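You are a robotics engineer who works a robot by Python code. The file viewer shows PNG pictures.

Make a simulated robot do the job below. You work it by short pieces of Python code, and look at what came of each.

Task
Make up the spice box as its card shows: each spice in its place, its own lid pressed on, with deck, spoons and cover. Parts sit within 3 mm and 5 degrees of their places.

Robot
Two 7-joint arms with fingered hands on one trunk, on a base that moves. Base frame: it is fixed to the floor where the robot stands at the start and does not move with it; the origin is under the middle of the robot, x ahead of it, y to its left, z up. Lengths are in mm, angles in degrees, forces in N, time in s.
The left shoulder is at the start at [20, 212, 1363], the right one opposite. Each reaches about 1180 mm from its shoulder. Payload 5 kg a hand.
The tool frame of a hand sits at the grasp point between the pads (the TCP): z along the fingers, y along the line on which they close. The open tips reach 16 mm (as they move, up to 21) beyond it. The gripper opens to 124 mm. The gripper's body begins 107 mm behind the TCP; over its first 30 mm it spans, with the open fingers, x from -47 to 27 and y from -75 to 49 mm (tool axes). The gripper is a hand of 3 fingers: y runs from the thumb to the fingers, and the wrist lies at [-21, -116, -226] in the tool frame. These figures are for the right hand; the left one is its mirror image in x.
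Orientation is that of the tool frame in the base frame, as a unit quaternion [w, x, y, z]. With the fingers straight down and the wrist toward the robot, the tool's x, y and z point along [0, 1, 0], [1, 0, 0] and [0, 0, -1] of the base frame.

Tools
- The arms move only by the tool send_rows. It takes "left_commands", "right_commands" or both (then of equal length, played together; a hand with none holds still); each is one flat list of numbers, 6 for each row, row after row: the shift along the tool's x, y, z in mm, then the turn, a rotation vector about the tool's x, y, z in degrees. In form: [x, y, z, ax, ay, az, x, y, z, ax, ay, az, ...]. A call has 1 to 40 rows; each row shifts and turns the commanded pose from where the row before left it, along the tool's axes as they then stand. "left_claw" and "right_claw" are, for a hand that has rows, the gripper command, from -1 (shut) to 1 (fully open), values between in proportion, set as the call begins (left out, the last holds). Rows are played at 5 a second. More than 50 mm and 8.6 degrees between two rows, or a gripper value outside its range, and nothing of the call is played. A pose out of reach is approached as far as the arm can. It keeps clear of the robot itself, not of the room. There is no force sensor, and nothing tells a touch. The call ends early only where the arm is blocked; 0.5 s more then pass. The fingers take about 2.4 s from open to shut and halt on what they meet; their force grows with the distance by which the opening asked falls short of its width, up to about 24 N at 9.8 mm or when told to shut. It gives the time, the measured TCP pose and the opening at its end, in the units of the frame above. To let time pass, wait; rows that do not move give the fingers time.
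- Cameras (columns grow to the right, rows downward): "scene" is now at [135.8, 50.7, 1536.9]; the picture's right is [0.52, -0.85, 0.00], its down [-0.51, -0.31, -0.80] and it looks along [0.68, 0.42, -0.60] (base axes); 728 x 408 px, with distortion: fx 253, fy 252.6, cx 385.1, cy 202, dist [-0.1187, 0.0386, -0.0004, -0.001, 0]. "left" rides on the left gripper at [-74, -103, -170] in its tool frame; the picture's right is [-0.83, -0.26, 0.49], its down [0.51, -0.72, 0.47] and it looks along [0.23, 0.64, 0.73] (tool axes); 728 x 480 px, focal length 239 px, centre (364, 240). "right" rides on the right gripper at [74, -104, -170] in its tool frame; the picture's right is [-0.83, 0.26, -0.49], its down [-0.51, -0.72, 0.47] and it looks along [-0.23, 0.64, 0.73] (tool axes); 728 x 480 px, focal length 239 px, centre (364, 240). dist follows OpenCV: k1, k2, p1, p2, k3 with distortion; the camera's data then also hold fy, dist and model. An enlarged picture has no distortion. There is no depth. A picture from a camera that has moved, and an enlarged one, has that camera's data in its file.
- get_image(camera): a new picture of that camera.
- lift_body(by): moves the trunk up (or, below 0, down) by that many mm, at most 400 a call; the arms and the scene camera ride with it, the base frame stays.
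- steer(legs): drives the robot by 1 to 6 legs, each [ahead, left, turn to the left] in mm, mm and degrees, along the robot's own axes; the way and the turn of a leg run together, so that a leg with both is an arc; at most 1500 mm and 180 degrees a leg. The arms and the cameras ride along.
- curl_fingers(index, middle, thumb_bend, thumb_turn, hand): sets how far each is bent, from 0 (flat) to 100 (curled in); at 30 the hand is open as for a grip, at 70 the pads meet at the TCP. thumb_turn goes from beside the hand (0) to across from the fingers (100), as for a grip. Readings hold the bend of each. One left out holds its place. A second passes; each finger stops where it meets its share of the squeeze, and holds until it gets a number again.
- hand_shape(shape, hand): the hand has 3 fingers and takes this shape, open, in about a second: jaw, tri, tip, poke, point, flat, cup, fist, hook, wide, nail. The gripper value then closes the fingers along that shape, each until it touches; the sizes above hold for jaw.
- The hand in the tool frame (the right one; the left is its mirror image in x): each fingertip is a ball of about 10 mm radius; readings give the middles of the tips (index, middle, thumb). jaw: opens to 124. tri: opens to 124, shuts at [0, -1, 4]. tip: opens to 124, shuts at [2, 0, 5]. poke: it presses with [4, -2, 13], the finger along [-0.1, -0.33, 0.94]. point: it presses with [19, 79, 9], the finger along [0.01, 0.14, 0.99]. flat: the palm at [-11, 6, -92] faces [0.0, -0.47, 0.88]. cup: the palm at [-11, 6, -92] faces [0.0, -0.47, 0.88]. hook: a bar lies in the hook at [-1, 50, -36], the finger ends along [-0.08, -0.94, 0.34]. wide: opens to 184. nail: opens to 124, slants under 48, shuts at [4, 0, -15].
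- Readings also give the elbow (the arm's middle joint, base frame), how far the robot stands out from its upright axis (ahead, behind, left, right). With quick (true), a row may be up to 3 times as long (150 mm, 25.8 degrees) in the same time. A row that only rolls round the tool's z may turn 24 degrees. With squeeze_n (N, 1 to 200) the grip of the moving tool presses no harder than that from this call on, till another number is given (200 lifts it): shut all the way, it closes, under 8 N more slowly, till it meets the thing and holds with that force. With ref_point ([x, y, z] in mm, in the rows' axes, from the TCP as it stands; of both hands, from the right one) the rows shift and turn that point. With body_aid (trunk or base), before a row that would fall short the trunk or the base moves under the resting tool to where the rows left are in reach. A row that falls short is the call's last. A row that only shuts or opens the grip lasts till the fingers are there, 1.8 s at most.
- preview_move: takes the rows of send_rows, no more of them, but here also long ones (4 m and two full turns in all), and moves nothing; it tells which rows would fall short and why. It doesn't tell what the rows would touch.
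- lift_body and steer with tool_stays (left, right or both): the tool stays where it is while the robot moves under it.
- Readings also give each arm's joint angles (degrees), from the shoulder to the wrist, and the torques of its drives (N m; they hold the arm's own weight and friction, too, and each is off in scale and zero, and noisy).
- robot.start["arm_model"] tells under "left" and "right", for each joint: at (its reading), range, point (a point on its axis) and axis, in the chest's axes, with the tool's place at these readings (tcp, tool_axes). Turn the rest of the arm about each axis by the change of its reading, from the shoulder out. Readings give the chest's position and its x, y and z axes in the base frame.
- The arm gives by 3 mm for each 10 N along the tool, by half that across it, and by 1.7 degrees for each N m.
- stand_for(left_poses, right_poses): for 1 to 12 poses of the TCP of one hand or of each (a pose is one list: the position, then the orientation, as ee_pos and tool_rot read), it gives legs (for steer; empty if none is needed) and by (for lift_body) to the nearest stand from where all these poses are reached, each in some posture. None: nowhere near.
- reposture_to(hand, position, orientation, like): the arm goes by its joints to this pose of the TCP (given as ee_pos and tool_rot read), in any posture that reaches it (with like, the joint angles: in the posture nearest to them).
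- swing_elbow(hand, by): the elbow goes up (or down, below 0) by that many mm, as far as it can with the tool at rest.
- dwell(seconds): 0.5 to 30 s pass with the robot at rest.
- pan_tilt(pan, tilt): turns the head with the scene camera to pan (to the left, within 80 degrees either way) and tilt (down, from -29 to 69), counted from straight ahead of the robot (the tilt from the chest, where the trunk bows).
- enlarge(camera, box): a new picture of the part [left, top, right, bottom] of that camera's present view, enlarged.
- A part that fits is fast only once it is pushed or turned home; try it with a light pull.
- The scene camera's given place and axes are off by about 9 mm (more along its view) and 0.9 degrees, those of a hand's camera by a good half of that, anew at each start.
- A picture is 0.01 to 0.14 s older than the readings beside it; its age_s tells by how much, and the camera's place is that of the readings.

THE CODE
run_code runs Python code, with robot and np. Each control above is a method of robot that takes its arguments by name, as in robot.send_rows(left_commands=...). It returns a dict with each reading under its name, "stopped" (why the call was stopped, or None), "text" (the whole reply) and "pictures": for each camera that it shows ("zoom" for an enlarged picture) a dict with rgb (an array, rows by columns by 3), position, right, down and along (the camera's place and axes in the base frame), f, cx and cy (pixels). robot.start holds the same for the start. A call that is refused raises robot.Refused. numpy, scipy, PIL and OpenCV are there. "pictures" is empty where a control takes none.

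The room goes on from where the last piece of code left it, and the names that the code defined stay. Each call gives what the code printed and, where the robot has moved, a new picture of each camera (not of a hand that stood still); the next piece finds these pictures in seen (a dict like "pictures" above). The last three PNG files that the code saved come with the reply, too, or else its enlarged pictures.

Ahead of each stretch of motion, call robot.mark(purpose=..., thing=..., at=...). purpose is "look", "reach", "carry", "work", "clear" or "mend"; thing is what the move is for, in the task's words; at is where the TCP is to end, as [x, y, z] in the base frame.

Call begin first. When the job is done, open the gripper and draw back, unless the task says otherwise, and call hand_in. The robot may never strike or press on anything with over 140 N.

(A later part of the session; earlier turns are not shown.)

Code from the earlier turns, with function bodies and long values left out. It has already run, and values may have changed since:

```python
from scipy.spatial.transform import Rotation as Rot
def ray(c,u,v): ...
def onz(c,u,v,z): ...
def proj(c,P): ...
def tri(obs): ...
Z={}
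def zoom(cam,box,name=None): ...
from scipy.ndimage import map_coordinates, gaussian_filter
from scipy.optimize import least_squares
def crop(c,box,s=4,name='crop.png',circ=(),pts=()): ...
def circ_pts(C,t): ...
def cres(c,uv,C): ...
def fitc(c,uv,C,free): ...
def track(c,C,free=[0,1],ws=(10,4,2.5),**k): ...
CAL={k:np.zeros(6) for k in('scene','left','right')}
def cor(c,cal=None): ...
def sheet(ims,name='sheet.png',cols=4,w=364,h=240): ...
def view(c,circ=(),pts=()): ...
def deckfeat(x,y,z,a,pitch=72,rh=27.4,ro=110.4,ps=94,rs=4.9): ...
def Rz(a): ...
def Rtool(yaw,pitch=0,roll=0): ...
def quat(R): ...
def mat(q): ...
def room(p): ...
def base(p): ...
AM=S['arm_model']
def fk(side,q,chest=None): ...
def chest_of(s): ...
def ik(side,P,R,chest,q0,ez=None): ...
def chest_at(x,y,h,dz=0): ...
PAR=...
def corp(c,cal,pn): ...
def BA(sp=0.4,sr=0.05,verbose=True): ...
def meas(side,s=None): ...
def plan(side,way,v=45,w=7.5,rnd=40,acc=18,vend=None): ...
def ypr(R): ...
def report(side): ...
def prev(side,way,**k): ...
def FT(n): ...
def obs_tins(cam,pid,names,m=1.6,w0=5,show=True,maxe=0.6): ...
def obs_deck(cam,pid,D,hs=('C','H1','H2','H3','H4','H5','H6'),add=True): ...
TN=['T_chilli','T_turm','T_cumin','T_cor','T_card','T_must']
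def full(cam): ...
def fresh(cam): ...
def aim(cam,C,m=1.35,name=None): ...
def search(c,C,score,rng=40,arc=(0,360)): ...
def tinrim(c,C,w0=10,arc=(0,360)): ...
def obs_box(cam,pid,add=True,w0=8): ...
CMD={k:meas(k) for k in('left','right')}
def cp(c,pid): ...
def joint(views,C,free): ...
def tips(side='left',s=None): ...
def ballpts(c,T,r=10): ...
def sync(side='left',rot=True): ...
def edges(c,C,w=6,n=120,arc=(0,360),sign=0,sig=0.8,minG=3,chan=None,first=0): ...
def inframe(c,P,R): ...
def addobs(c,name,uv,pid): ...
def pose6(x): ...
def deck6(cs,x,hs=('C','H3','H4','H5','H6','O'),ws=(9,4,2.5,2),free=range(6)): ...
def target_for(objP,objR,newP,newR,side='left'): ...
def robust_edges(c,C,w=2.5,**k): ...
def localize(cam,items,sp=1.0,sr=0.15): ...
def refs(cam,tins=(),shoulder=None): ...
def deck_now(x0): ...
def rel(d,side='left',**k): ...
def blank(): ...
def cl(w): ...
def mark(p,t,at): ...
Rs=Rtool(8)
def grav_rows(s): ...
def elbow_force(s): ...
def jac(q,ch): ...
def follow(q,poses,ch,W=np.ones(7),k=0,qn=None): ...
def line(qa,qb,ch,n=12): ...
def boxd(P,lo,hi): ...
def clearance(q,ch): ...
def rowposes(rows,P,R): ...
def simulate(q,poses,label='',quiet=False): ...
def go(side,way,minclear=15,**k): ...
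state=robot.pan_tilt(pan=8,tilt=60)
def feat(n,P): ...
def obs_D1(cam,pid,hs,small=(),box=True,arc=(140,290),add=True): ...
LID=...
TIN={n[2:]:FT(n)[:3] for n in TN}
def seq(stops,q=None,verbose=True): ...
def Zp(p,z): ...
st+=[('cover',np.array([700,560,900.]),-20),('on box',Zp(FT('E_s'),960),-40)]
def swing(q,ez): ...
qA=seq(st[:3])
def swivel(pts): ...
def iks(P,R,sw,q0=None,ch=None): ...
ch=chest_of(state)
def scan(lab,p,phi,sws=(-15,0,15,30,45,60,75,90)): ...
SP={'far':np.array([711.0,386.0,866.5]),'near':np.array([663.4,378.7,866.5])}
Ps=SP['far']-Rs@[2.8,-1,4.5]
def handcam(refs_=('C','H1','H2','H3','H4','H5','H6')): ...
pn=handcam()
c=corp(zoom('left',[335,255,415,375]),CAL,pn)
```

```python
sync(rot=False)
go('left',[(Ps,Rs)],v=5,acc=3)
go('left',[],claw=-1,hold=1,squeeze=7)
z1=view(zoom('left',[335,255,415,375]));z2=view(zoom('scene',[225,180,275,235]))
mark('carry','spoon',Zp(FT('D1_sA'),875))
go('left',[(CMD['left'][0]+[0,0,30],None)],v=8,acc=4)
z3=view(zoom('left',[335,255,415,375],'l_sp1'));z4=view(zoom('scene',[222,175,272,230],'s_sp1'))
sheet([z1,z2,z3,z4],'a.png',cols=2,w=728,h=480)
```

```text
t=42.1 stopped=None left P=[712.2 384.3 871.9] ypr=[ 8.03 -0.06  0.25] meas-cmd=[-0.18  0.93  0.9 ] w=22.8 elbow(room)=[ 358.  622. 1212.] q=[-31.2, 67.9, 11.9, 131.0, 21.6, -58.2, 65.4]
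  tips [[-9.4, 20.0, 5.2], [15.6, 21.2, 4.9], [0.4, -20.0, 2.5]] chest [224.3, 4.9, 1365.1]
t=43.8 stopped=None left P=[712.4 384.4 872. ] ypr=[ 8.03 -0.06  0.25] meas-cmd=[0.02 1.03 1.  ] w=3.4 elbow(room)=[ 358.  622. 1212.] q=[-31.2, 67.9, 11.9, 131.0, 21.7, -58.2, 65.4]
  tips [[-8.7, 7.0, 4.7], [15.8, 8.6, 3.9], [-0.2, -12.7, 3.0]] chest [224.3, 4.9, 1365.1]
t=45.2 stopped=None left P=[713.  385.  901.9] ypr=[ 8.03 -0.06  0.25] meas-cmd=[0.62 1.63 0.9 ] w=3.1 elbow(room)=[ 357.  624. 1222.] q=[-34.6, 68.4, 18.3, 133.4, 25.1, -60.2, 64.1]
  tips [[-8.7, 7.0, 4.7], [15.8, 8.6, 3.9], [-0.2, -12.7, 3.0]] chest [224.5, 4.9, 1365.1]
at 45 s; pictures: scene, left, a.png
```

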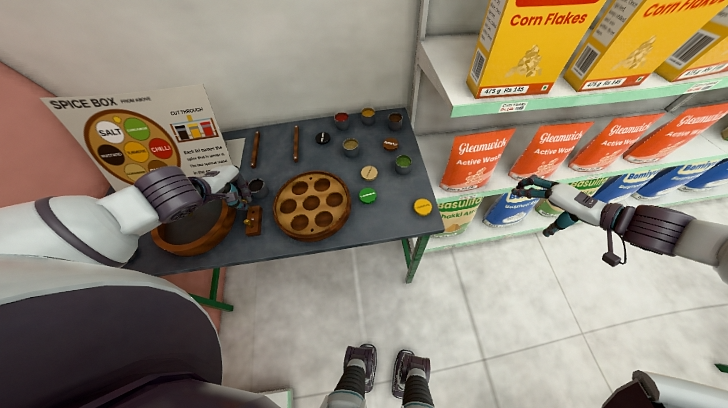

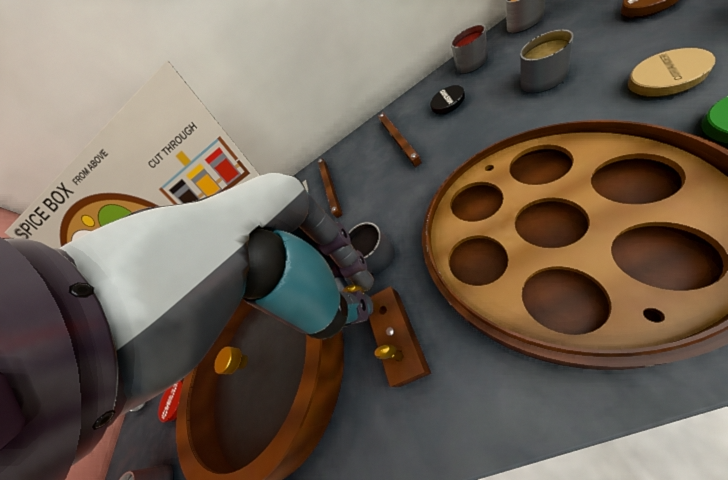

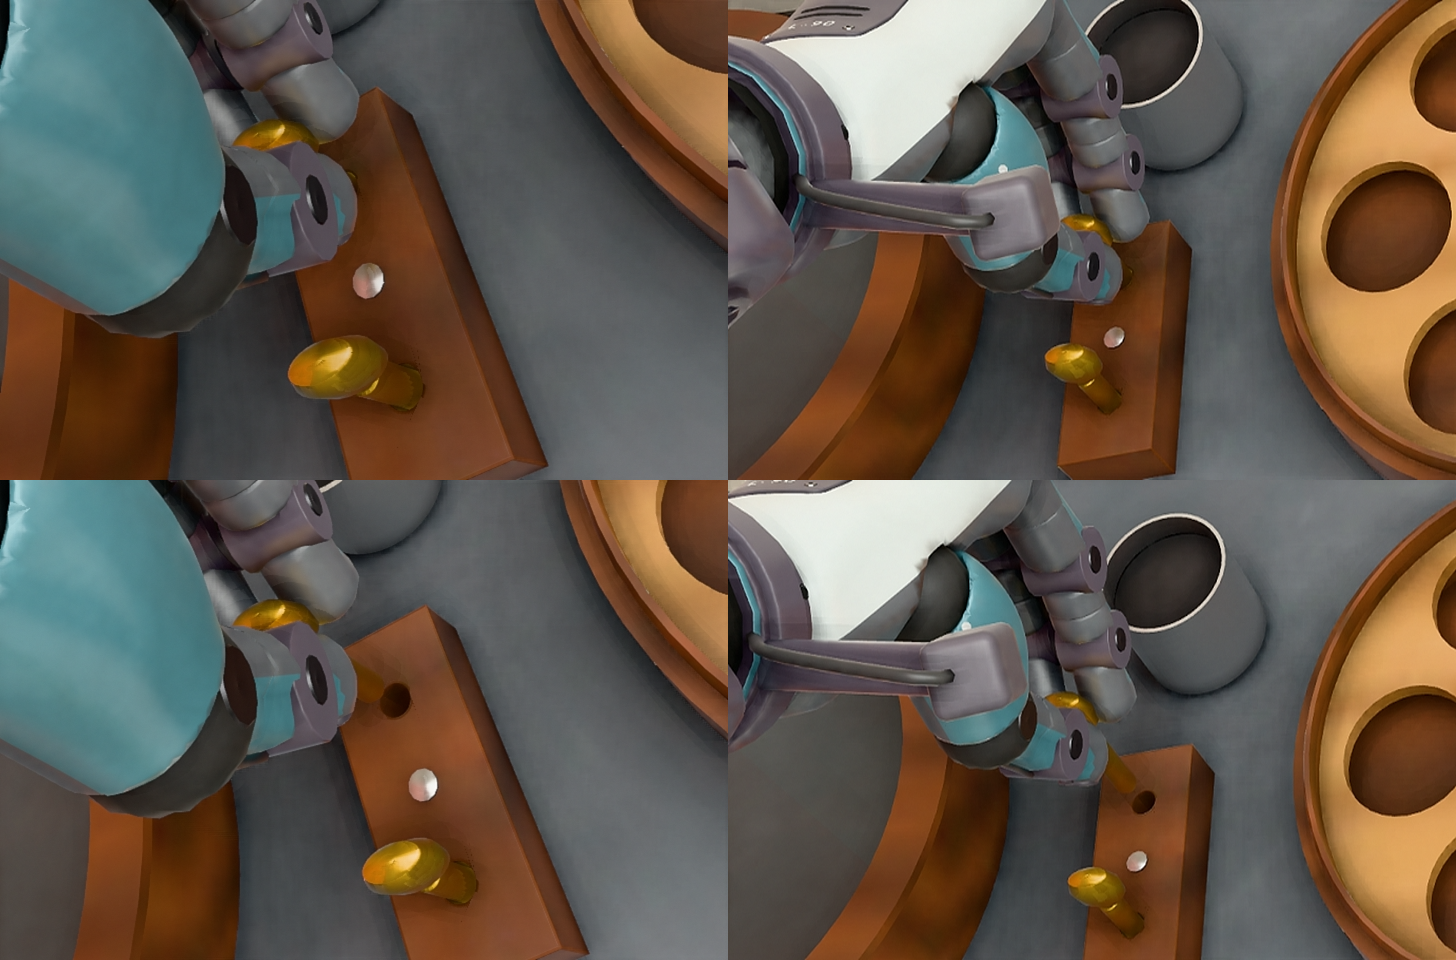

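```python
sync(rot=False)
sA=FT('D1_sA')[:3];Pt=Zp(sA,899)-Rs@[2.3,-1,0]
P=CMD['left'][0]
go('left',[(P+[8,-12,16],Rs),(Pt+[-8,12,18],Rs),(Pt,Rs)],v=35,acc=10,vend=6,rnd=15)
def zat(cam,Q,h,name=None):
    "enlarge around point Q, h mm to each side"
    c=cor(fresh(cam));q=proj(c,Q)[0];d=(np.array(Q)-c['position'])@c['along'];s=max(h*c['f']/d,6);H,W=c['rgb'].shape[:2]
    return zoom(cam,[max(q[0]-s,0),max(q[1]-s,0),min(q[0]+s,W),min(q[1]+s,H)],name)
Q=Zp(sA,858)
zs=[zat(cam,Q,25,cam[0]+'_sp2') for cam in('left','scene','right')]
for i,c in enumerate(zs): view(c).save('z%d.png'%i)
```

```text
t=48.0 stopped=None left P=[827.8 219.3 898. ] ypr=[ 8.03 -0.23  0.26] meas-cmd=[-0.67 -0.46 -1.  ] w=3.1 elbow(room)=[ 490.  481. 1052.] q=[19.2, 49.8, -23.7, 124.4, 18.7, -83.1, 57.8]
  tips [[-8.7, 7.0, 4.7], [15.8, 8.6, 3.9], [-0.2, -12.7, 3.0]] chest [223.9, 5.1, 1365.8]
at 48 s; pictures: scene, left, z0.png, z1.png, z2.png
```

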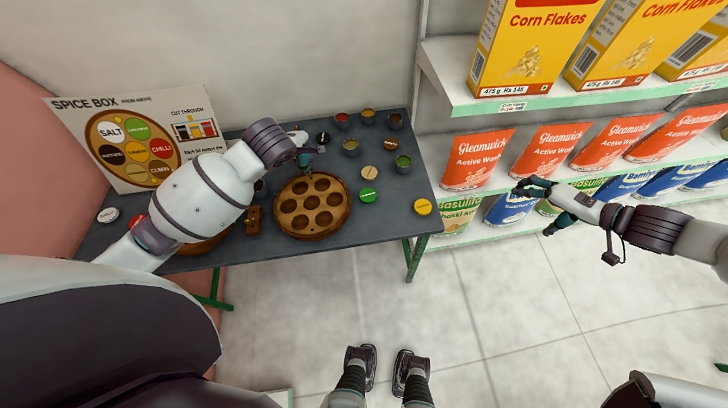

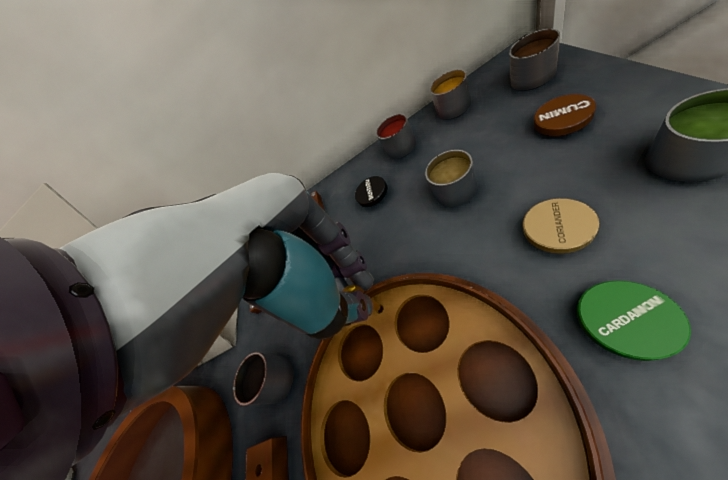

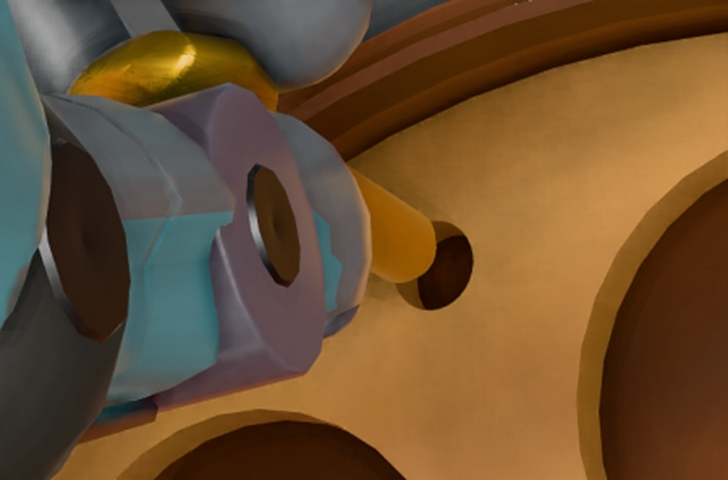

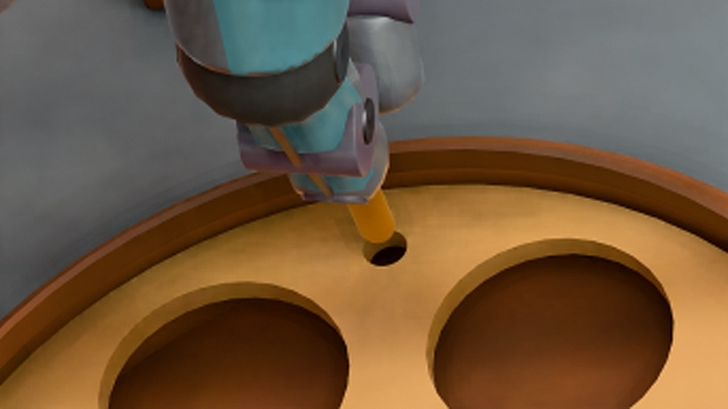

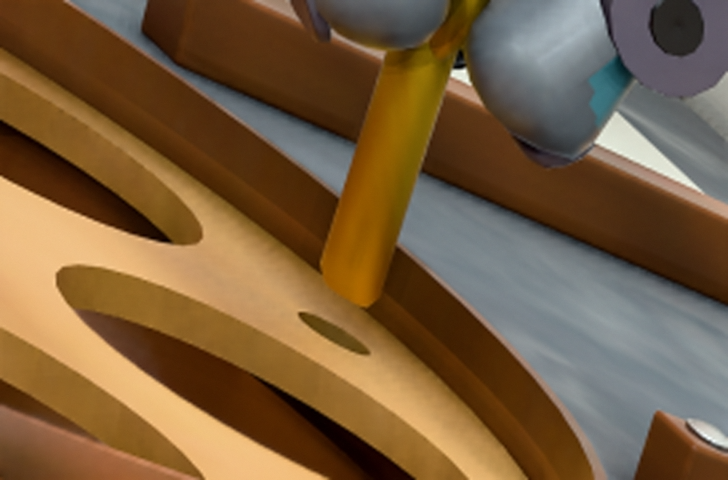

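```python
def pin(c,Q,uv):
    "shift camera so that the point Q falls on pixel uv"
    c=cor(c);o,d=ray(c,*uv);v=np.array(Q)-o;c['position']=o+(v-d*(v@d));return c
def stemfit(views,Q,zref=848,r0=4.0):
    def f(p):
        A=np.array([p[0],p[1],zref]);n=np.array([p[2],p[3],1]);n/=np.linalg.norm(n);out=[]
        for c,L,Rr in views:
            for sgn,pts in((1,L),(-1,Rr)):
                for uv in pts:
                    o,d=ray(c,*uv);m=np.cross(d,n);m/=np.linalg.norm(m);out.append((o-A)@m+sgn*p[4])
        return np.array(out+[(p[4]-r0)*0.3])
    s=least_squares(f,[Q[0],Q[1],0,0,r0]);p=s.x
    print('stem off',p[:2]-Q[:2],'lean deg (top toward +x,+y)',np.degrees(np.arctan(p[2:4])),'r',round(p[4],2),'res',s.fun.round(2));return p
cL=pin(Z['l_sp2'],sA,(435,265));cS=pin(Z['s_sp2'],sA,(385,249));cR=pin(Z['r_sp2'],sA,(334,333))
p=stemfit([(cR,[(386,52),(321,267)],[(455,64),(382,293)]),(cS,[(349,207),(361,234)],[(383,192),(395,226)]),(cL,[(372,271),(392,281)],[(350,163),(425,216)])],sA)
print(tri([(cR,349,293),(cS,378,229),(cL,409,247)]),sA)
print('head top',onz(cL,170,55,898+4.5-1+0))
```

```text
stem off [ 0.11 -0.13] lean deg (top toward +x,+y) [ 0.89 -1.32] r 3.89 res [-0.13  0.07  0.13  0.14 -0.    0.27  0.05 -0.12 -0.21  0.01 -0.04 -0.15 -0.03]
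(array([827.7 , 221.89, 848.18]), array([0.11, 0.28, 0.18])) [827.16 221.9  841.91]
head top [830.17 218.8  901.5 ]
at 48 s; pictures: none, as the robot has not moved
```

```python
def axisR(a,b):
    n=np.array([a,b,1.]);n/=np.linalg.norm(n);v=np.cross([0,0,1],n);s=np.linalg.norm(v)
    return np.eye(3) if s<1e-9 else Rot.from_rotvec(v/s*np.arcsin(s)).as_matrix()
mark('work','spoon',Zp(sA,874))
Pt,Rt=target_for(np.array([827.45,221.8,848.2]),axisR(p[2],p[3]),Zp(sA,845),np.eye(3))
go('left',[(Pt,Rt),(Pt-[0,0,13],Rt)],v=4,acc=2,rnd=2)
zs=[zat(cam,Zp(sA,852),25,cam[0]+'_sp2') for cam in('left','scene','right')]
for i,c in enumerate(zs): view(c).save('z%d.png'%i)
```

```text
t=49.6 stopped=None left P=[826.6 219.  882. ] ypr=[ 8.03  0.56 -1.34] meas-cmd=[-0.8  -2.01 -0.84] w=3.1 elbow(room)=[ 479.  488. 1046.] q=[16.8, 49.7, -23.1, 123.6, 17.5, -79.3, 58.7]
  tips [[-8.7, 7.0, 4.7], [15.8, 8.6, 3.9], [-0.2, -12.7, 3.0]] chest [223.8, 5.2, 1365.8]
at 50 s; pictures: scene, left, z0.png, z1.png, z2.png
```

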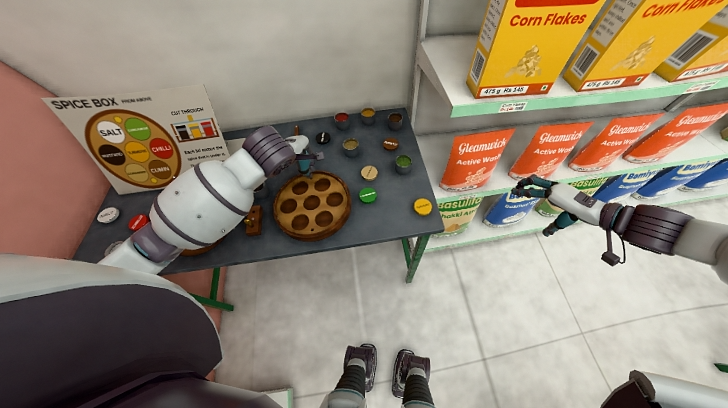

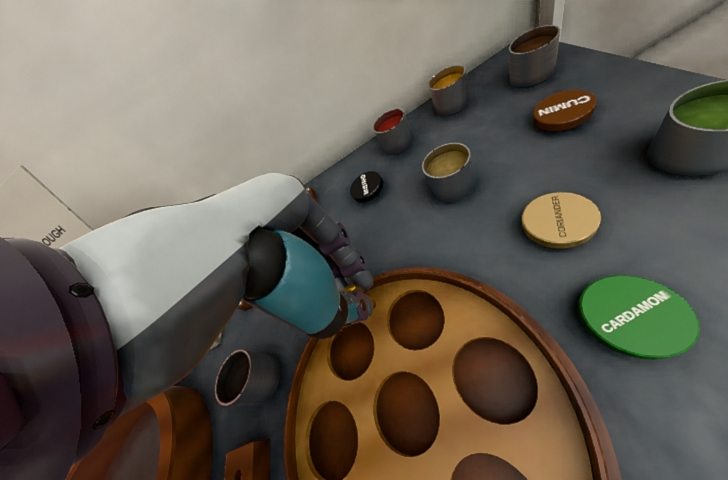

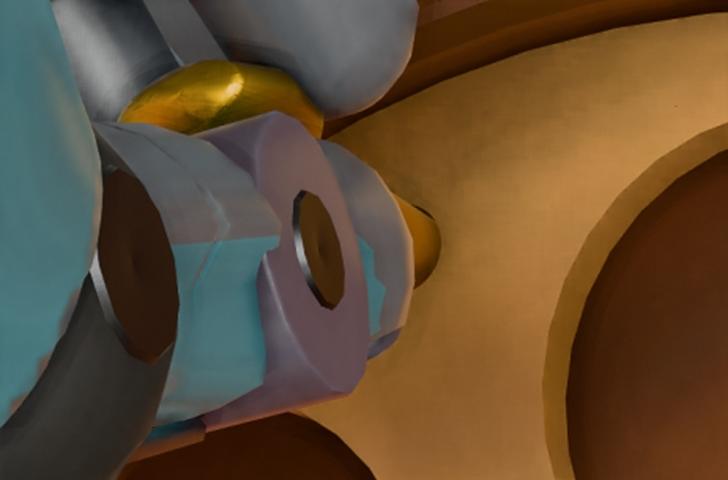

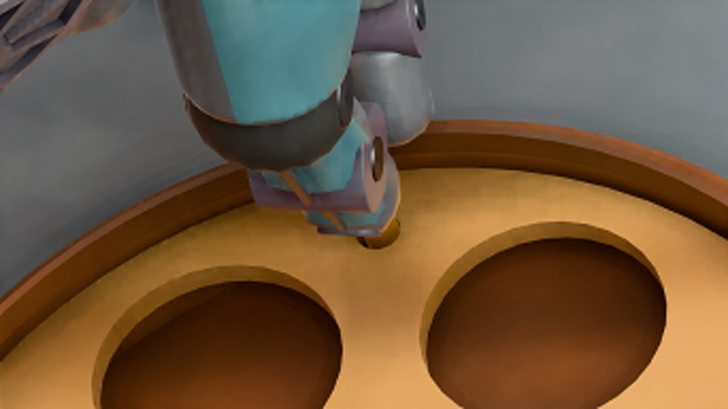

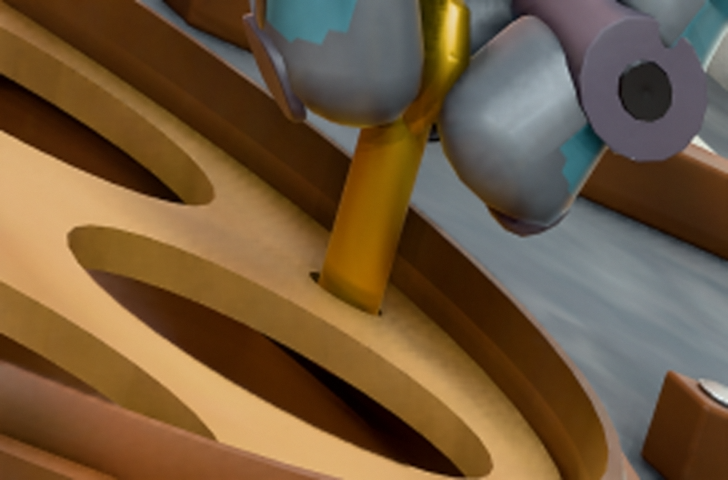

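```python
rel([0,0.9,-8.8],v=3,acc=2)
z0=view(zat('right',Zp(sA,855),25))
go('left',[],claw=cl(22),hold=3)
z1=view(zat('right',Zp(sA,855),25,'r_sp3'));z2=view(zat('left',Zp(sA,862),25,'l_sp3'))
sheet([z0,z1,z2],'a.png',cols=2,w=728,h=480)
```

```text
t=50.8 stopped=None left P=[826.5 220.8 874.1] ypr=[ 8.04  0.71 -1.51] meas-cmd=[-0.9  -1.11  0.06] w=3.0 elbow(room)=[ 475.  488. 1047.] q=[16.1, 49.5, -23.2, 123.1, 16.8, -78.3, 58.8]
  tips [[-8.7, 7.0, 4.7], [15.8, 8.6, 3.9], [-0.2, -12.7, 3.0]] chest [221.5, 3.7, 1367.0]
t=52.5 stopped=None left P=[826.4 219.4 872.4] ypr=[ 8.03  0.56 -1.34] meas-cmd=[-1.   -2.51 -1.64] w=22.0 elbow(room)=[ 474.  484. 1042.] q=[16.1, 49.5, -23.3, 123.0, 16.7, -78.2, 58.7]
  tips [[-9.4, 19.4, 5.5], [15.9, 19.6, 4.8], [0.1, -21.0, 3.4]] chest [222.8, 4.4, 1367.5]
at 53 s; pictures: scene, left, a.png
```

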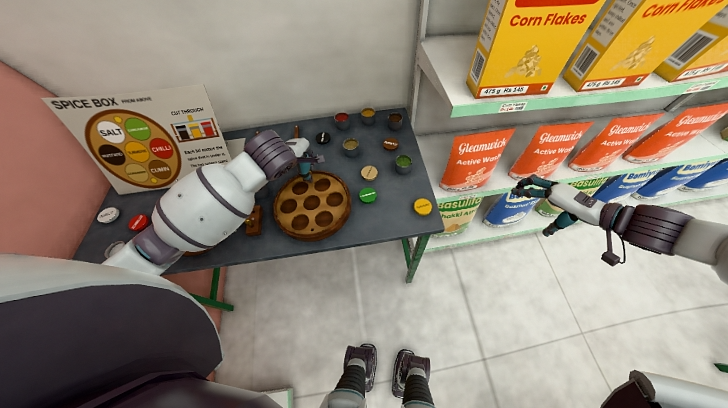

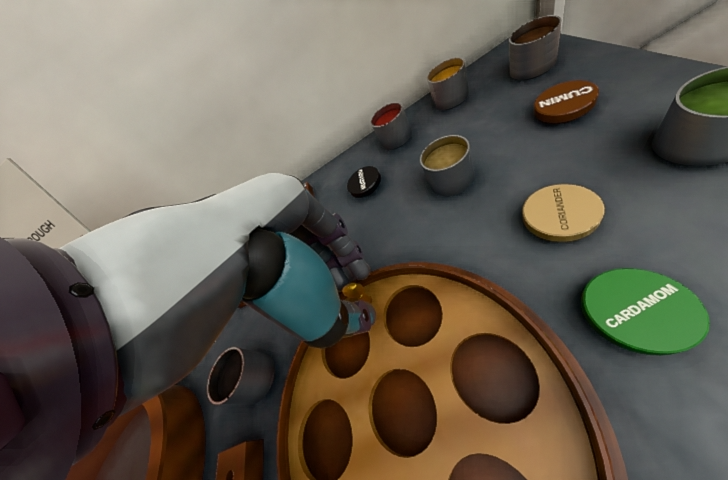

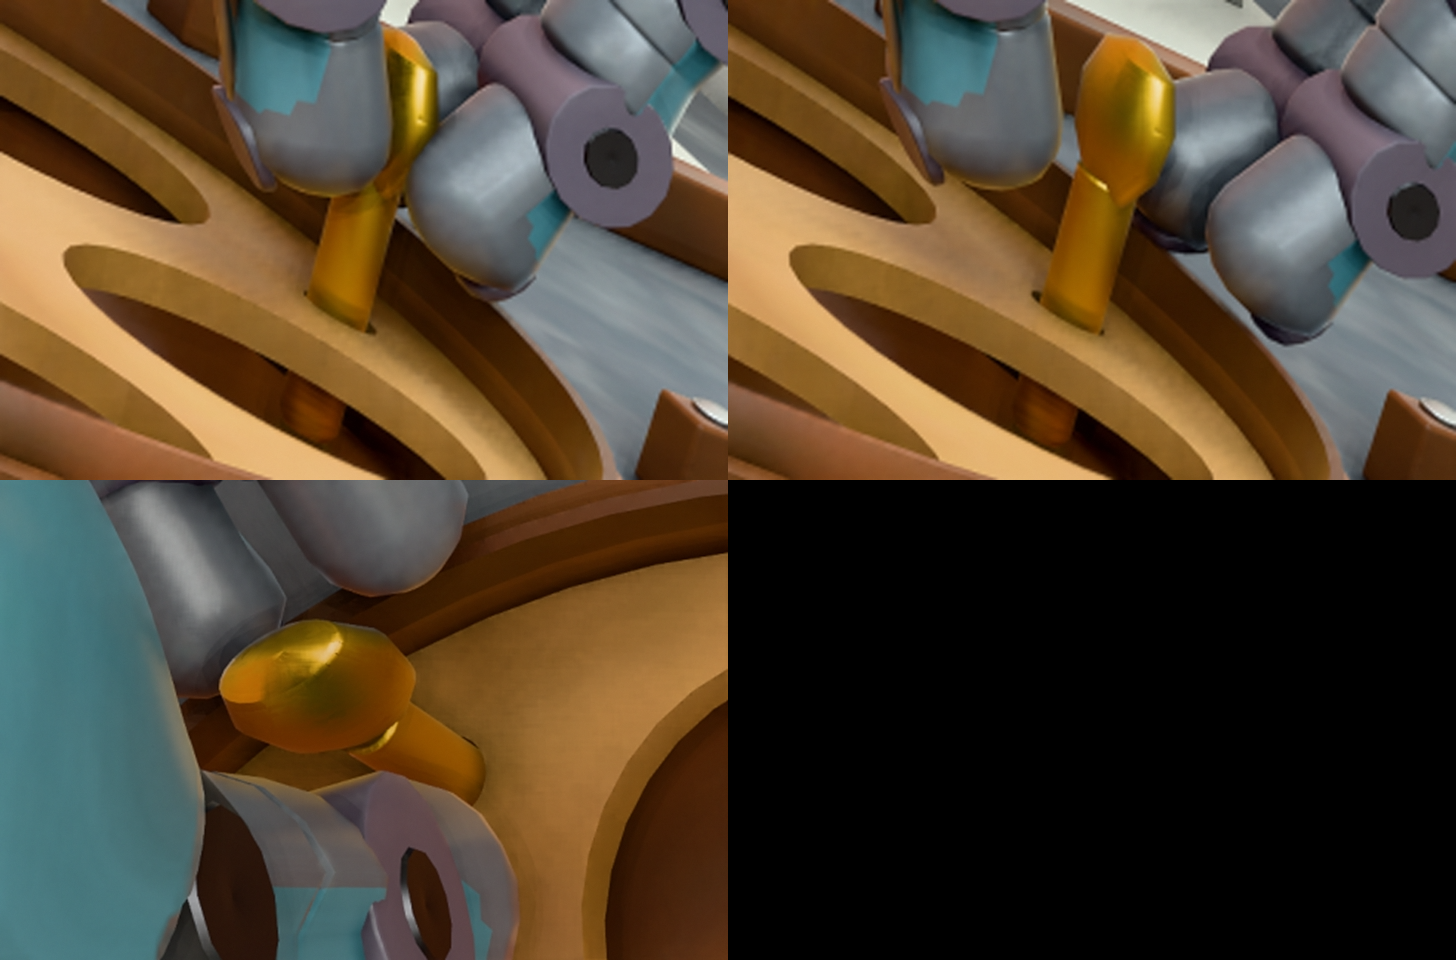

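```python
def jpath(qa,qb,lab='',n=16):
    ch=chest_of(state);best={};zs=[];tl=[];Ps=[]
    for t in np.linspace(0,1,n+1):
        q=np.array(qa)+(np.array(qb)-qa)*t;o,m=clearance(q,ch);P,R,pts=fk('left',q,ch);Ps.append(P);tl.append(np.degrees(np.arccos(-R[2,2])))
        for k,v in o.items(): best[k]=min(best.get(k,999),v)
    Ps=np.array(Ps);print(lab,'q',np.round(qb).astype(int),'near',{k:round(v) for k,v in sorted(best.items(),key=lambda a:a[1])[:3]},'max tilt',round(max(tl),1));print('  path',Ps[::2].round().astype(int).tolist())
    return min(best.values())
def repo(P,R,sw,dry=False,minclear=15):
    global state
    q0=np.array(state['left_joint angles']);q,e=iks(np.array(P),R,sw);assert e<1
    c=jpath(q0,q,'repo')
    if dry: return q
    assert c>minclear
    state=robot.reposture_to(hand='left',position=[float(x) for x in P],orientation=[float(x) for x in quat(R)],like=[float(x) for x in q])
    CMD['left']=(np.array(P,float),R);report('left');print('  torque',elbow_force(state)[0])
    if state['stopped']: print(state['text'])
mark('clear','spoon',Zp(sA,915))
go('left',[(CMD['left'][0]+[0,0,42],None)],v=20,acc=8)
Pn=SP['near']-Rs@[2.8,0,4.5]
qn=repo(Zp(Pn,905),Rs,12,dry=True)
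sB=FT('D1_sB')[:3]
q=seq([('grip',Pn,0),('up',Zp(Pn,915),0),('sB',Zp(sB,915),-50),('dn',Zp(sB,874),-50)],qn)
q=seq([('grip',Pn,0),('up',Zp(Pn,915),0),('sB',Zp(sB,915),-70),('dn',Zp(sB,874),-70)],qn)
```

```text
t=53.8 stopped=None left P=[827.1 220.4 914. ] ypr=[ 8.03  0.56 -1.34] meas-cmd=[-0.3  -1.51 -2.04] w=22.0 elbow(room)=[ 484.  489. 1056.] q=[18.3, 50.4, -21.5, 126.1, 19.9, -82.7, 58.2]
  tips [[-9.4, 19.4, 5.5], [15.9, 19.6, 4.8], [0.1, -21.0, 3.4]] chest [222.8, 4.4, 1367.5]
code65:5: RuntimeWarning: invalid value encountered in arccos
  q=np.array(qa)+(np.array(qb)-qa)*t;o,m=clearance(q,ch);P,R,pts=fk('left',q,ch);Ps.append(P);tl.append(np.degrees(np.arccos(-R[2,2])))
repo q [ -4   1  37 139  18 -90  -8] near {'hand-table': 93, 'fore-table': 115, 'upper-Lshelf': 118} max tilt 7.6
  path [[827, 219, 917], [828, 207, 936], [826, 208, 952], [819, 221, 961], [806, 243, 964], [786, 272, 958], [756, 306, 946], [716, 342, 927], [664, 376, 905]]
grip           q [ -5  -1  36 136  18 -85 -10] elbow [208 217 896] near {'hand-table': 59} limit j4 6
up             q [ -3   2  37 139  18 -92  -8] elbow [233 231 893] near {} limit j4 5
sB             q [ -4   9  18 141  38 -96 -29] elbow [244 282 901] near {} limit j4 3
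dn             q [ -7   8  17 137  37 -90 -32] elbow [218 278 905] near {'hand-table': 62} limit j4 5
grip           q [ -5  -1  36 136  18 -85 -10] elbow [208 217 896] near {'hand-table': 59} limit j4 6
up             q [ -3   2  37 139  18 -92  -8] elbow [233 231 893] near {} limit j4 5
sB             q [ -2  17  17 136  52 -99 -40] elbow [285 330 912] near {} limit j4 4
dn             q [ -5  15  16 133  50 -94 -44] elbow [261 326 913] near {'hand-table': 62} limit j4 9
at 54 s; pictures: scene, left
```

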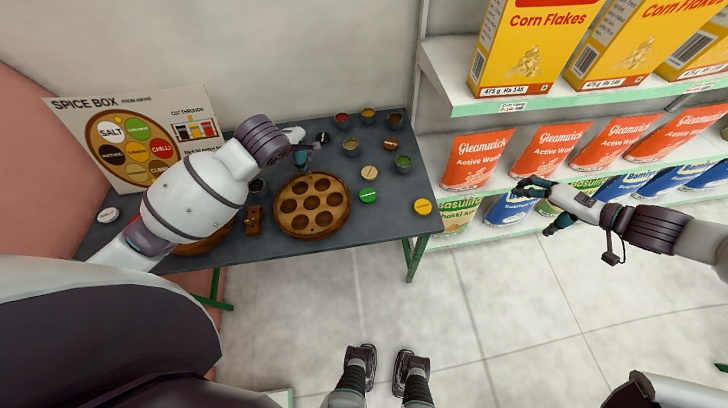

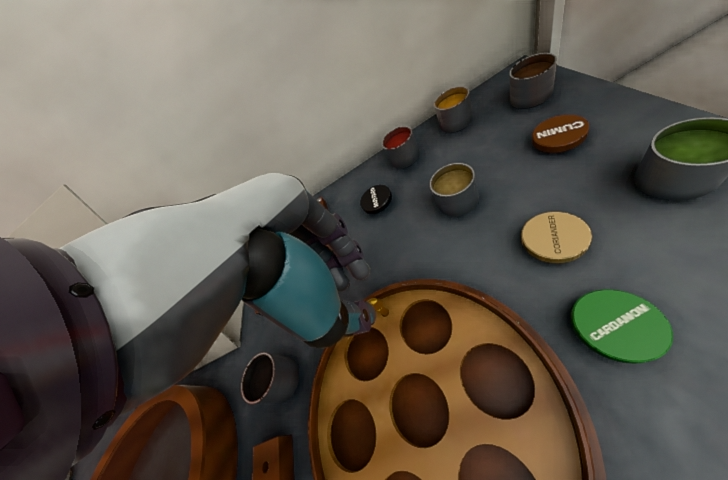

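```python
LIDC=[(-1.0,27.0,'all'),(-9.2,27.0,'face')]   # circles of a lid below its top face
def pose5(x): return np.array(x[:3]),axisR(np.tan(np.radians(x[3])),np.tan(np.radians(x[4])))
def cyl(cs,x,circs,free=(0,1,2,3,4),wmm=(2.5,1.2,0.6,0.45),minG=2.5,prior=None):
    "pose (x,y,z, lean to +x, lean to +y) of a round part from pictures cs"
    x=np.array(x,float);free=list(free);x0=x.copy()
    for c in cs: c[('blur',0.8)]=gaussian_filter(c['rgb'].astype(float),(.8,.8,0))
    for w in wmm:
        E=[]
        for i,c in enumerate(cs):
            d=inframe(c,*pose5(x));k=c['f']/((x[:3]-c['position'])@c['along']);az=np.degrees(np.arctan2(d['position'][1],d['position'][0]));h=np.hypot(*d['position'][:2])
            for z,r,wh,*sg in circs:
                if wh=='all': arc=(0,360)
                else:
                    if h<r+3: continue
                    a=np.degrees(np.arccos(r/h))-8;arc=(az-a,az+a)
                uv=edges(d,[0,0,z,r],w=max(1.5,w*k*0.8),n=int((arc[1]-arc[0])/3),arc=arc,minG=minG,sign=sg[0] if sg else 0)
                if len(uv)>3: E.append((i,[0,0,z,r],uv,k))
        if not E: return x,[],(0,9,0)
        def g(p):
            y=x.copy();y[free]=p;ds=[inframe(c,*pose5(y)) for c in cs]
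            return np.concatenate([cres(ds[i],uv,C)/k for i,C,uv,k in E]+([(y-x0)[free]/np.array(prior)[free]*0.15] if prior else []))
        s=least_squares(g,x[free],loss='cauchy',f_scale=max(0.1,w/6));x[free]=s.x
    ds=[inframe(c,*pose5(x)) for c in cs];E2=[];rr=[]
    for i,C,uv,k in E: r=np.abs(cres(ds[i],uv,C))/k;E2.append((i,C,uv[r<0.25],k));rr+=list(r)
    rr=np.array(rr);return x,E2,(len(rr),round(float(np.median(rr)),2),round(float((rr<0.25).mean()),2))
def showfit(cs,E,name='a.png',extra=None):
    ims=[view(c,pts=[p for e in E if e[0]==i for p in e[2]]) for i,c in enumerate(cs)]
    if name: sheet(ims,name,cols=2 if len(ims)>1 else 1,w=728,h=480)
    return ims
def lidsearch(c,P):
    g=gaussian_filter(c['rgb'].astype(float),(1.5,1.5,0));m=np.sqrt((np.gradient(g,axis=0)**2+np.gradient(g,axis=1)**2).sum(2)).clip(0,8)
    best=(-1,);t=np.linspace(0,2*np.pi,60,endpoint=False);az=np.arctan2(*(c['position']-P)[1::-1]);t2=az+np.linspace(-1.2,1.2,25)
    for dx in np.arange(-12,12.1,1):
        for dy in np.arange(-12,12.1,1):
            q=proj(c,np.vstack([circ_pts([P[0]+dx,P[1]+dy,P[2]-1,27],t),circ_pts([P[0]+dx,P[1]+dy,P[2]-9.2,27],t2)]));s=map_coordinates(m,[q[:,1],q[:,0]],order=1).mean()
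            if s>best[0]: best=(s,dx,dy)
    return P+[best[1],best[2],0]
def scenepn(tins):
    it=[]
    for n in tins:
        C=FT(n);c=aim('scene',C,1.5);Cn,uv,e=tinrim(cor(c),C,w0=6)
        if e<0.5 and len(uv)>60 and abs(Cn[3]-C[3])<0.4: it.append((c,C,uv))
    return it
pl=handcam(('C','H1','H3','H4','H5','H6'));ps=localize('scene',scenepn(TN[:5]),sp=1.5);print(ps);ims=[]
for n in('cumin','cor','card','must','turm','salt','chilli'):
    for cam,p in(('left',pl),('scene',ps)):
        if cam=='left' and n in('turm','salt','chilli'): continue
        c=corp(aim(cam,[*LID[n],27],1.7),CAL,p);P=lidsearch(c,Zp(LID[n],830.1));x,E,s=cyl([c],[*P,0,0],LIDC,free=(0,1));print(n,cam,x[:3],s)
        ims+=showfit([c],E,None);LID[n+'_'+cam]=x[:3]
sheet(ims,'a.png')
```

```text
deck seen at [ 1.59 -0.01 -0.52  0.01] (366, 0.13, 0.98) pn [-0.24  0.64 -1.09 -0.09  0.07  0.02]
[-0.34  0.22 -0.22  0.01  0.   -0.  ]
cumin left [980.02 -41.41 830.1 ] (124, 0.07, 0.95)
cumin scene [980.01 -40.64 830.1 ] (145, 0.05, 0.9)
cor left [853.5   34.89 830.1 ] (155, 0.11, 0.83)
cor scene [853.82  35.49 830.1 ] (154, 0.05, 0.88)
card left [766.54  38.16 830.1 ] (69, 0.13, 0.72)
card scene [766.64  39.92 830.1 ] (156, 0.07, 0.81)
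must left [1020.04  205.69  830.1 ] (123, 0.05, 0.97)
must scene [1020.36  205.99  830.1 ] (114, 0.06, 0.92)
turm scene [ 720.7  -126.95  830.1 ] (160, 0.04, 0.87)
salt scene [720.03 888.89 830.1 ] (126, 0.05, 0.83)
chilli scene [690.28 772.58 830.1 ] (37, 0.07, 1.0)
at 54 s; pictures: a.png
```

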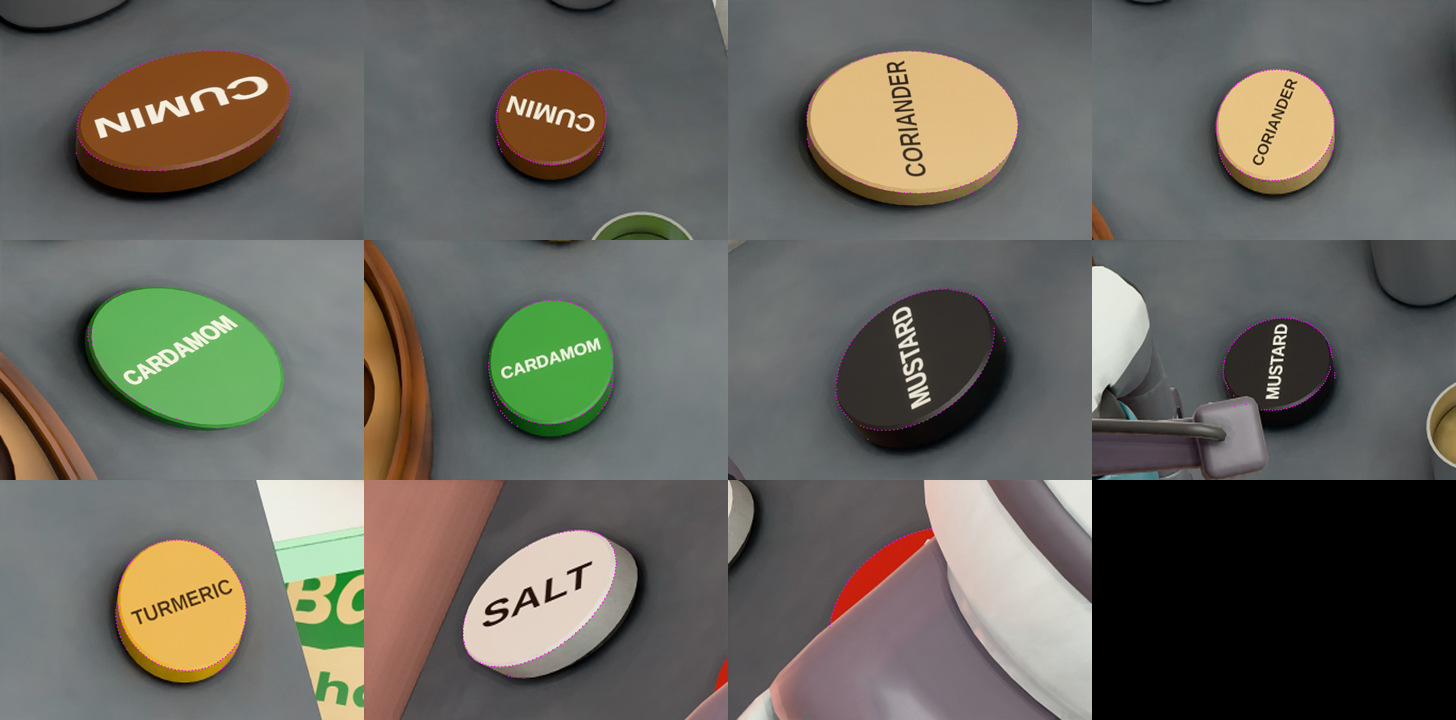

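```python
fresh('right');it=[]
for n in('T_card','T_cor'):
    C=FT(n);c=aim('right',C,2);Cn,uv,e=tinrim(cor(c),C,w0=6);it.append((c,C,uv));print(n,len(uv),e)
pr=localize('right',it,sp=1.5);print(pr)
for n in('cor','cumin','card','turm'):
    cams=[('left',pl),('scene',ps),('right',pr)]
    if n=='cumin': cams=cams[:2]
    if n=='turm': cams=cams[1:]
    cs=[corp(aim(cam,[*LID[n+'_scene'],27],1.7),CAL,p) for cam,p in cams]
    x,E,s=cyl(cs,[*LID[n+'_scene'],0,0],LIDC[:1],free=(0,1,2),wmm=(1.2,.6,.45));print(n,x,s)
    for c in cs:
        az=np.degrees(np.arctan2(*(c['position']-x[:3])[1::-1]))
        Cn,uv,e=track(c,[x[0],x[1],x[2]-10,27],[2],ws=(7,3,2),arc=(az-55,az+55),n=40,minG=2);print('   cap bottom',Cn[2]-x[2],len(uv),round(e,2))
    LID[n]=x[:3]
    if n=='cor': showfit(cs,E)
```

```text
T_card 106 0.47388746167711404
T_cor 112 0.6096490761515089
[ 1.23  1.03 -0.83 -0.13 -0.08 -0.03]
cor [853.1   35.33 831.04   0.     0.  ] (321, 0.04, 0.98)
   cap bottom -9.966369517990415 40 0.2
   cap bottom -9.850945372260412 40 0.31
   cap bottom -10.0323738281852 40 0.21
cumin [978.94 -40.6  831.28   0.     0.  ] (240, 0.07, 0.98)
   cap bottom -9.971092986560961 40 0.23
   cap bottom -9.929195852150087 40 0.19
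card [766.02  39.78 831.09   0.     0.  ] (303, 0.05, 0.96)
   cap bottom -9.677633379528743 38 0.23
   cap bottom -9.803525509382098 40 0.24
   cap bottom -10.029935195622329 39 0.22
turm [ 720.27 -126.8   830.99    0.      0.  ] (210, 0.03, 0.97)
   cap bottom -9.975196586733091 40 0.15
   cap bottom -10.013930945476773 39 0.2
at 54 s; pictures: a.png
```

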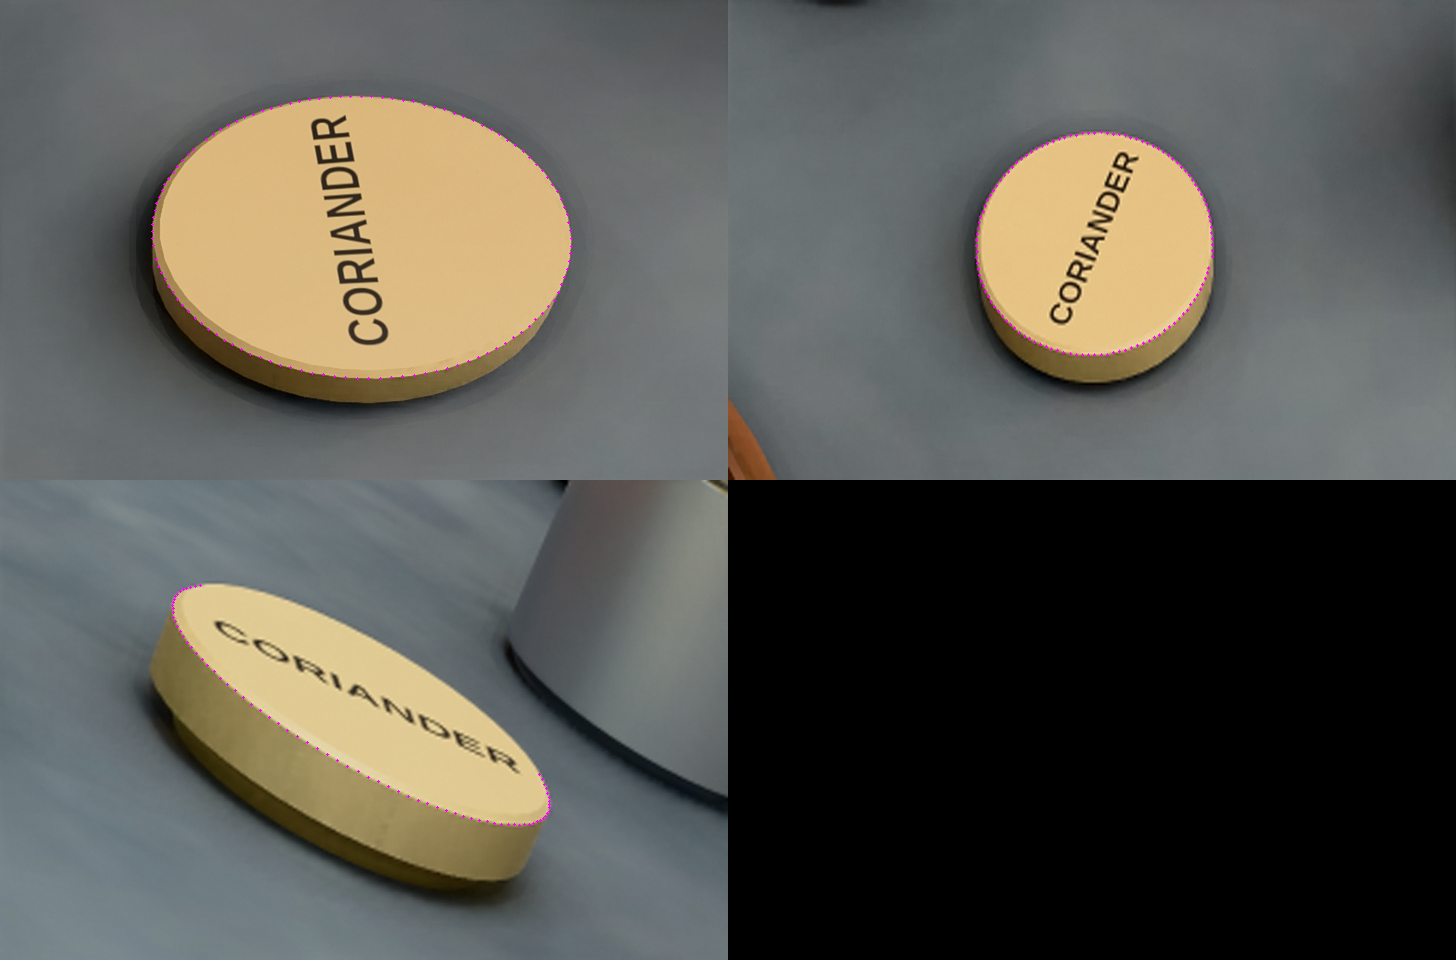

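```python
LIDC=[(-1.0,27.0,'all'),(-10.0,27.0,'face')]
LID['must']=Zp(LID['must_scene']+[-0.9,0,0],831.1);LID['salt']=Zp(LID['salt_scene']+[-.5,-1.1,0],831.1);LID['chilli']=Zp(LID['chilli_scene']+[-.5,-1,0],831.1)
mark('reach','spoon',Pn)
repo(Zp(Pn,902),Rs,20)
```

```text
repo q [ -8   7  33 138  20 -87  -1] near {'hand-table': 90, 'upper-Lshelf': 93, 'fore-Lshelf': 98} max tilt 6.7
  path [[827, 219, 917], [823, 209, 930], [818, 210, 940], [809, 221, 946], [795, 242, 947], [775, 270, 942], [747, 303, 932], [711, 339, 918], [664, 376, 902]]
t=56.4 stopped=None left P=[664.2 375.4 903.4] ypr=[ 8.03  0.23 -0.26] meas-cmd=[ 0.41 -0.53  1.4 ] w=23.5 elbow(room)=[197. 361. 937.] q=[-13.7, 16.1, 29.5, 138.6, 22.9, -82.8, 9.8]
  tips [[-9.4, 19.4, 5.5], [15.9, 19.6, 4.8], [0.4, -22.3, 2.9]] chest [222.6, 4.3, 1366.0]
  torque [ 1.39  1.34 -0.88 -0.23]
at 56 s; pictures: scene, left
```

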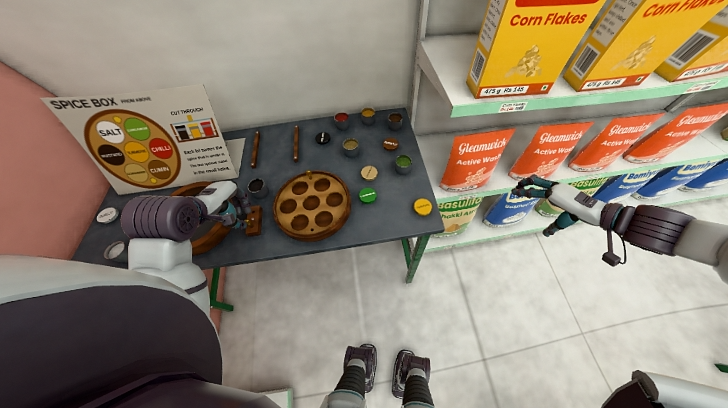

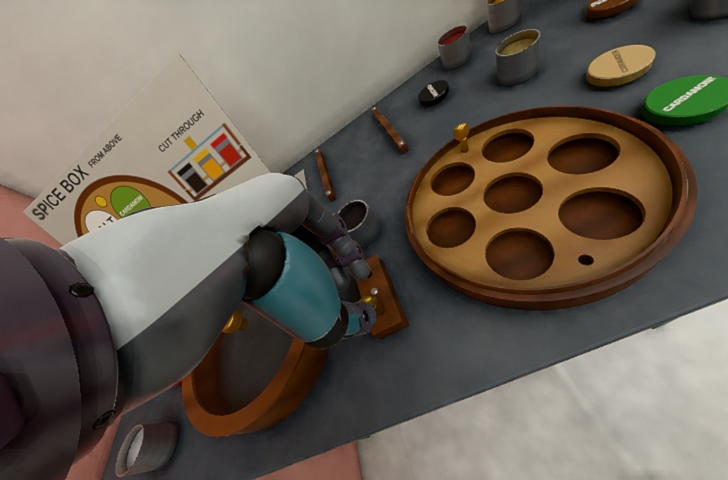

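```python
for phi in(-35,-45,-60,-75):
    print(phi);q=seq([('grip',Pn,0),('up',Zp(Pn,912),0),('sB',Zp(sB,912),phi),('dn',Zp(sB,874),phi)])
pl=handcam();C=[*TIN['salt'],26]
c=corp(aim('left',C,2),CAL,pl);Cn,uv,e=tinrim(c,C,w0=14);print('salt left',Cn,len(uv),e);i1=view(c,pts=uv)
ps=localize('scene',scenepn(TN[:5]),sp=1.5)
c=corp(aim('scene',C,2),CAL,ps);Cs,uv,e=tinrim(c,C,w0=14);print('salt scene',Cs,len(uv),e);i2=view(c,pts=uv)
c1=corp(zat('left',Zp(sA,860),25),CAL,pl);c2=corp(zat('scene',Zp(sA,860),25),CAL,ps)
ax=[Zp(sA,z) for z in np.arange(842,881,2)]
sheet([i1,i2,view(c1,pts=proj(c1,ax)),view(c2,pts=proj(c2,ax))],'a.png',cols=2,w=728,h=480)
```

```text
-35
grip           q [-15  15  28 136  21 -79   9] elbow [184 353 936] near {'upper-Lshelf': 58, 'fore-Lshelf': 58, 'hand-table': 59} limit j4 6
up             q [-13  17  30 139  23 -85  10] elbow [204 365 936] near {'upper-Lshelf': 53, 'fore-Lshelf': 53} limit j4 5
sB             q [-10  22  10 143  30 -84  -3] elbow [241 385 939] near {'upper-Lshelf': 39, 'fore-Lshelf': 39} limit j4 1
dn             q [-13  21   8 140  28 -78  -5] elbow [219 381 940] near {'upper-Lshelf': 40, 'fore-Lshelf': 40, 'hand-table': 62} limit j4 2
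-45
grip           q [-15  15  28 136  21 -79   9] elbow [184 353 936] near {'upper-Lshelf': 58, 'fore-Lshelf': 58, 'hand-table': 59} limit j4 6
up             q [-13  17  30 139  23 -85  10] elbow [204 365 936] near {'upper-Lshelf': 53, 'fore-Lshelf': 53} limit j4 5
sB             q [-10  27  10 141  39 -82  -9] elbow [259 414 953] near {'upper-Lshelf': 16, 'fore-Lshelf': 16} limit j4 2
dn             q [-12  25   9 138  37 -77 -12] elbow [238 409 952] near {'upper-Lshelf': 15, 'fore-Lshelf': 15, 'hand-table': 62} limit j4 4
-60
grip           q [-15  15  28 136  21 -79   9] elbow [184 353 936] near {'upper-Lshelf': 58, 'fore-Lshelf': 58, 'hand-table': 59} limit j4 6
up             q [-13  17  30 139  23 -85  10] elbow [204 365 936] near {'upper-Lshelf': 53, 'fore-Lshelf': 53} limit j4 5
sB             q [ -9  33  10 138  52 -81 -20] elbow [290 451 975] near {'upper-Lshelf': -7, 'fore-Lshelf': -7} limit j4 4
dn             q [-11  31   8 135  49 -77 -24] elbow [272 445 971] near {'upper-Lshelf': 0, 'fore-Lshelf': 0, 'hand-table': 62} limit j4 7
-75
grip           q [-15  15  28 136  21 -79   9] elbow [184 353 936] near {'upper-Lshelf': 58, 'fore-Lshelf': 58, 'hand-table': 59} limit j4 6
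up             q [-13  17  30 139  23 -85  10] elbow [204 365 936] near {'upper-Lshelf': 53, 'fore-Lshelf': 53} limit j4 5
sB             q [ -6  38   8 135  63 -81 -32] elbow [326 478 996] near {'upper-Lshelf': -18, 'fore-Lshelf': -18} limit j4 5
dn             q [ -8  37   6 132  60 -78 -35] elbow [309 472 990] near {'upper-Lshelf': 17, 'fore-Lshelf': 17, 'hand-table': 62} limit j4 10
deck seen at [ 1.47  0.16  0.44 -0.1 ] (557, 0.12, 0.98) pn [ 0.28  1.01 -0.58 -0.11  0.06 -0.06]
salt left [586.09 741.21 858.21  23.62] 41 0.09187407250057478
salt scene [586.83 757.4  861.94  25.99] 120 0.12576991695098536
at 56 s; pictures: a.png
```

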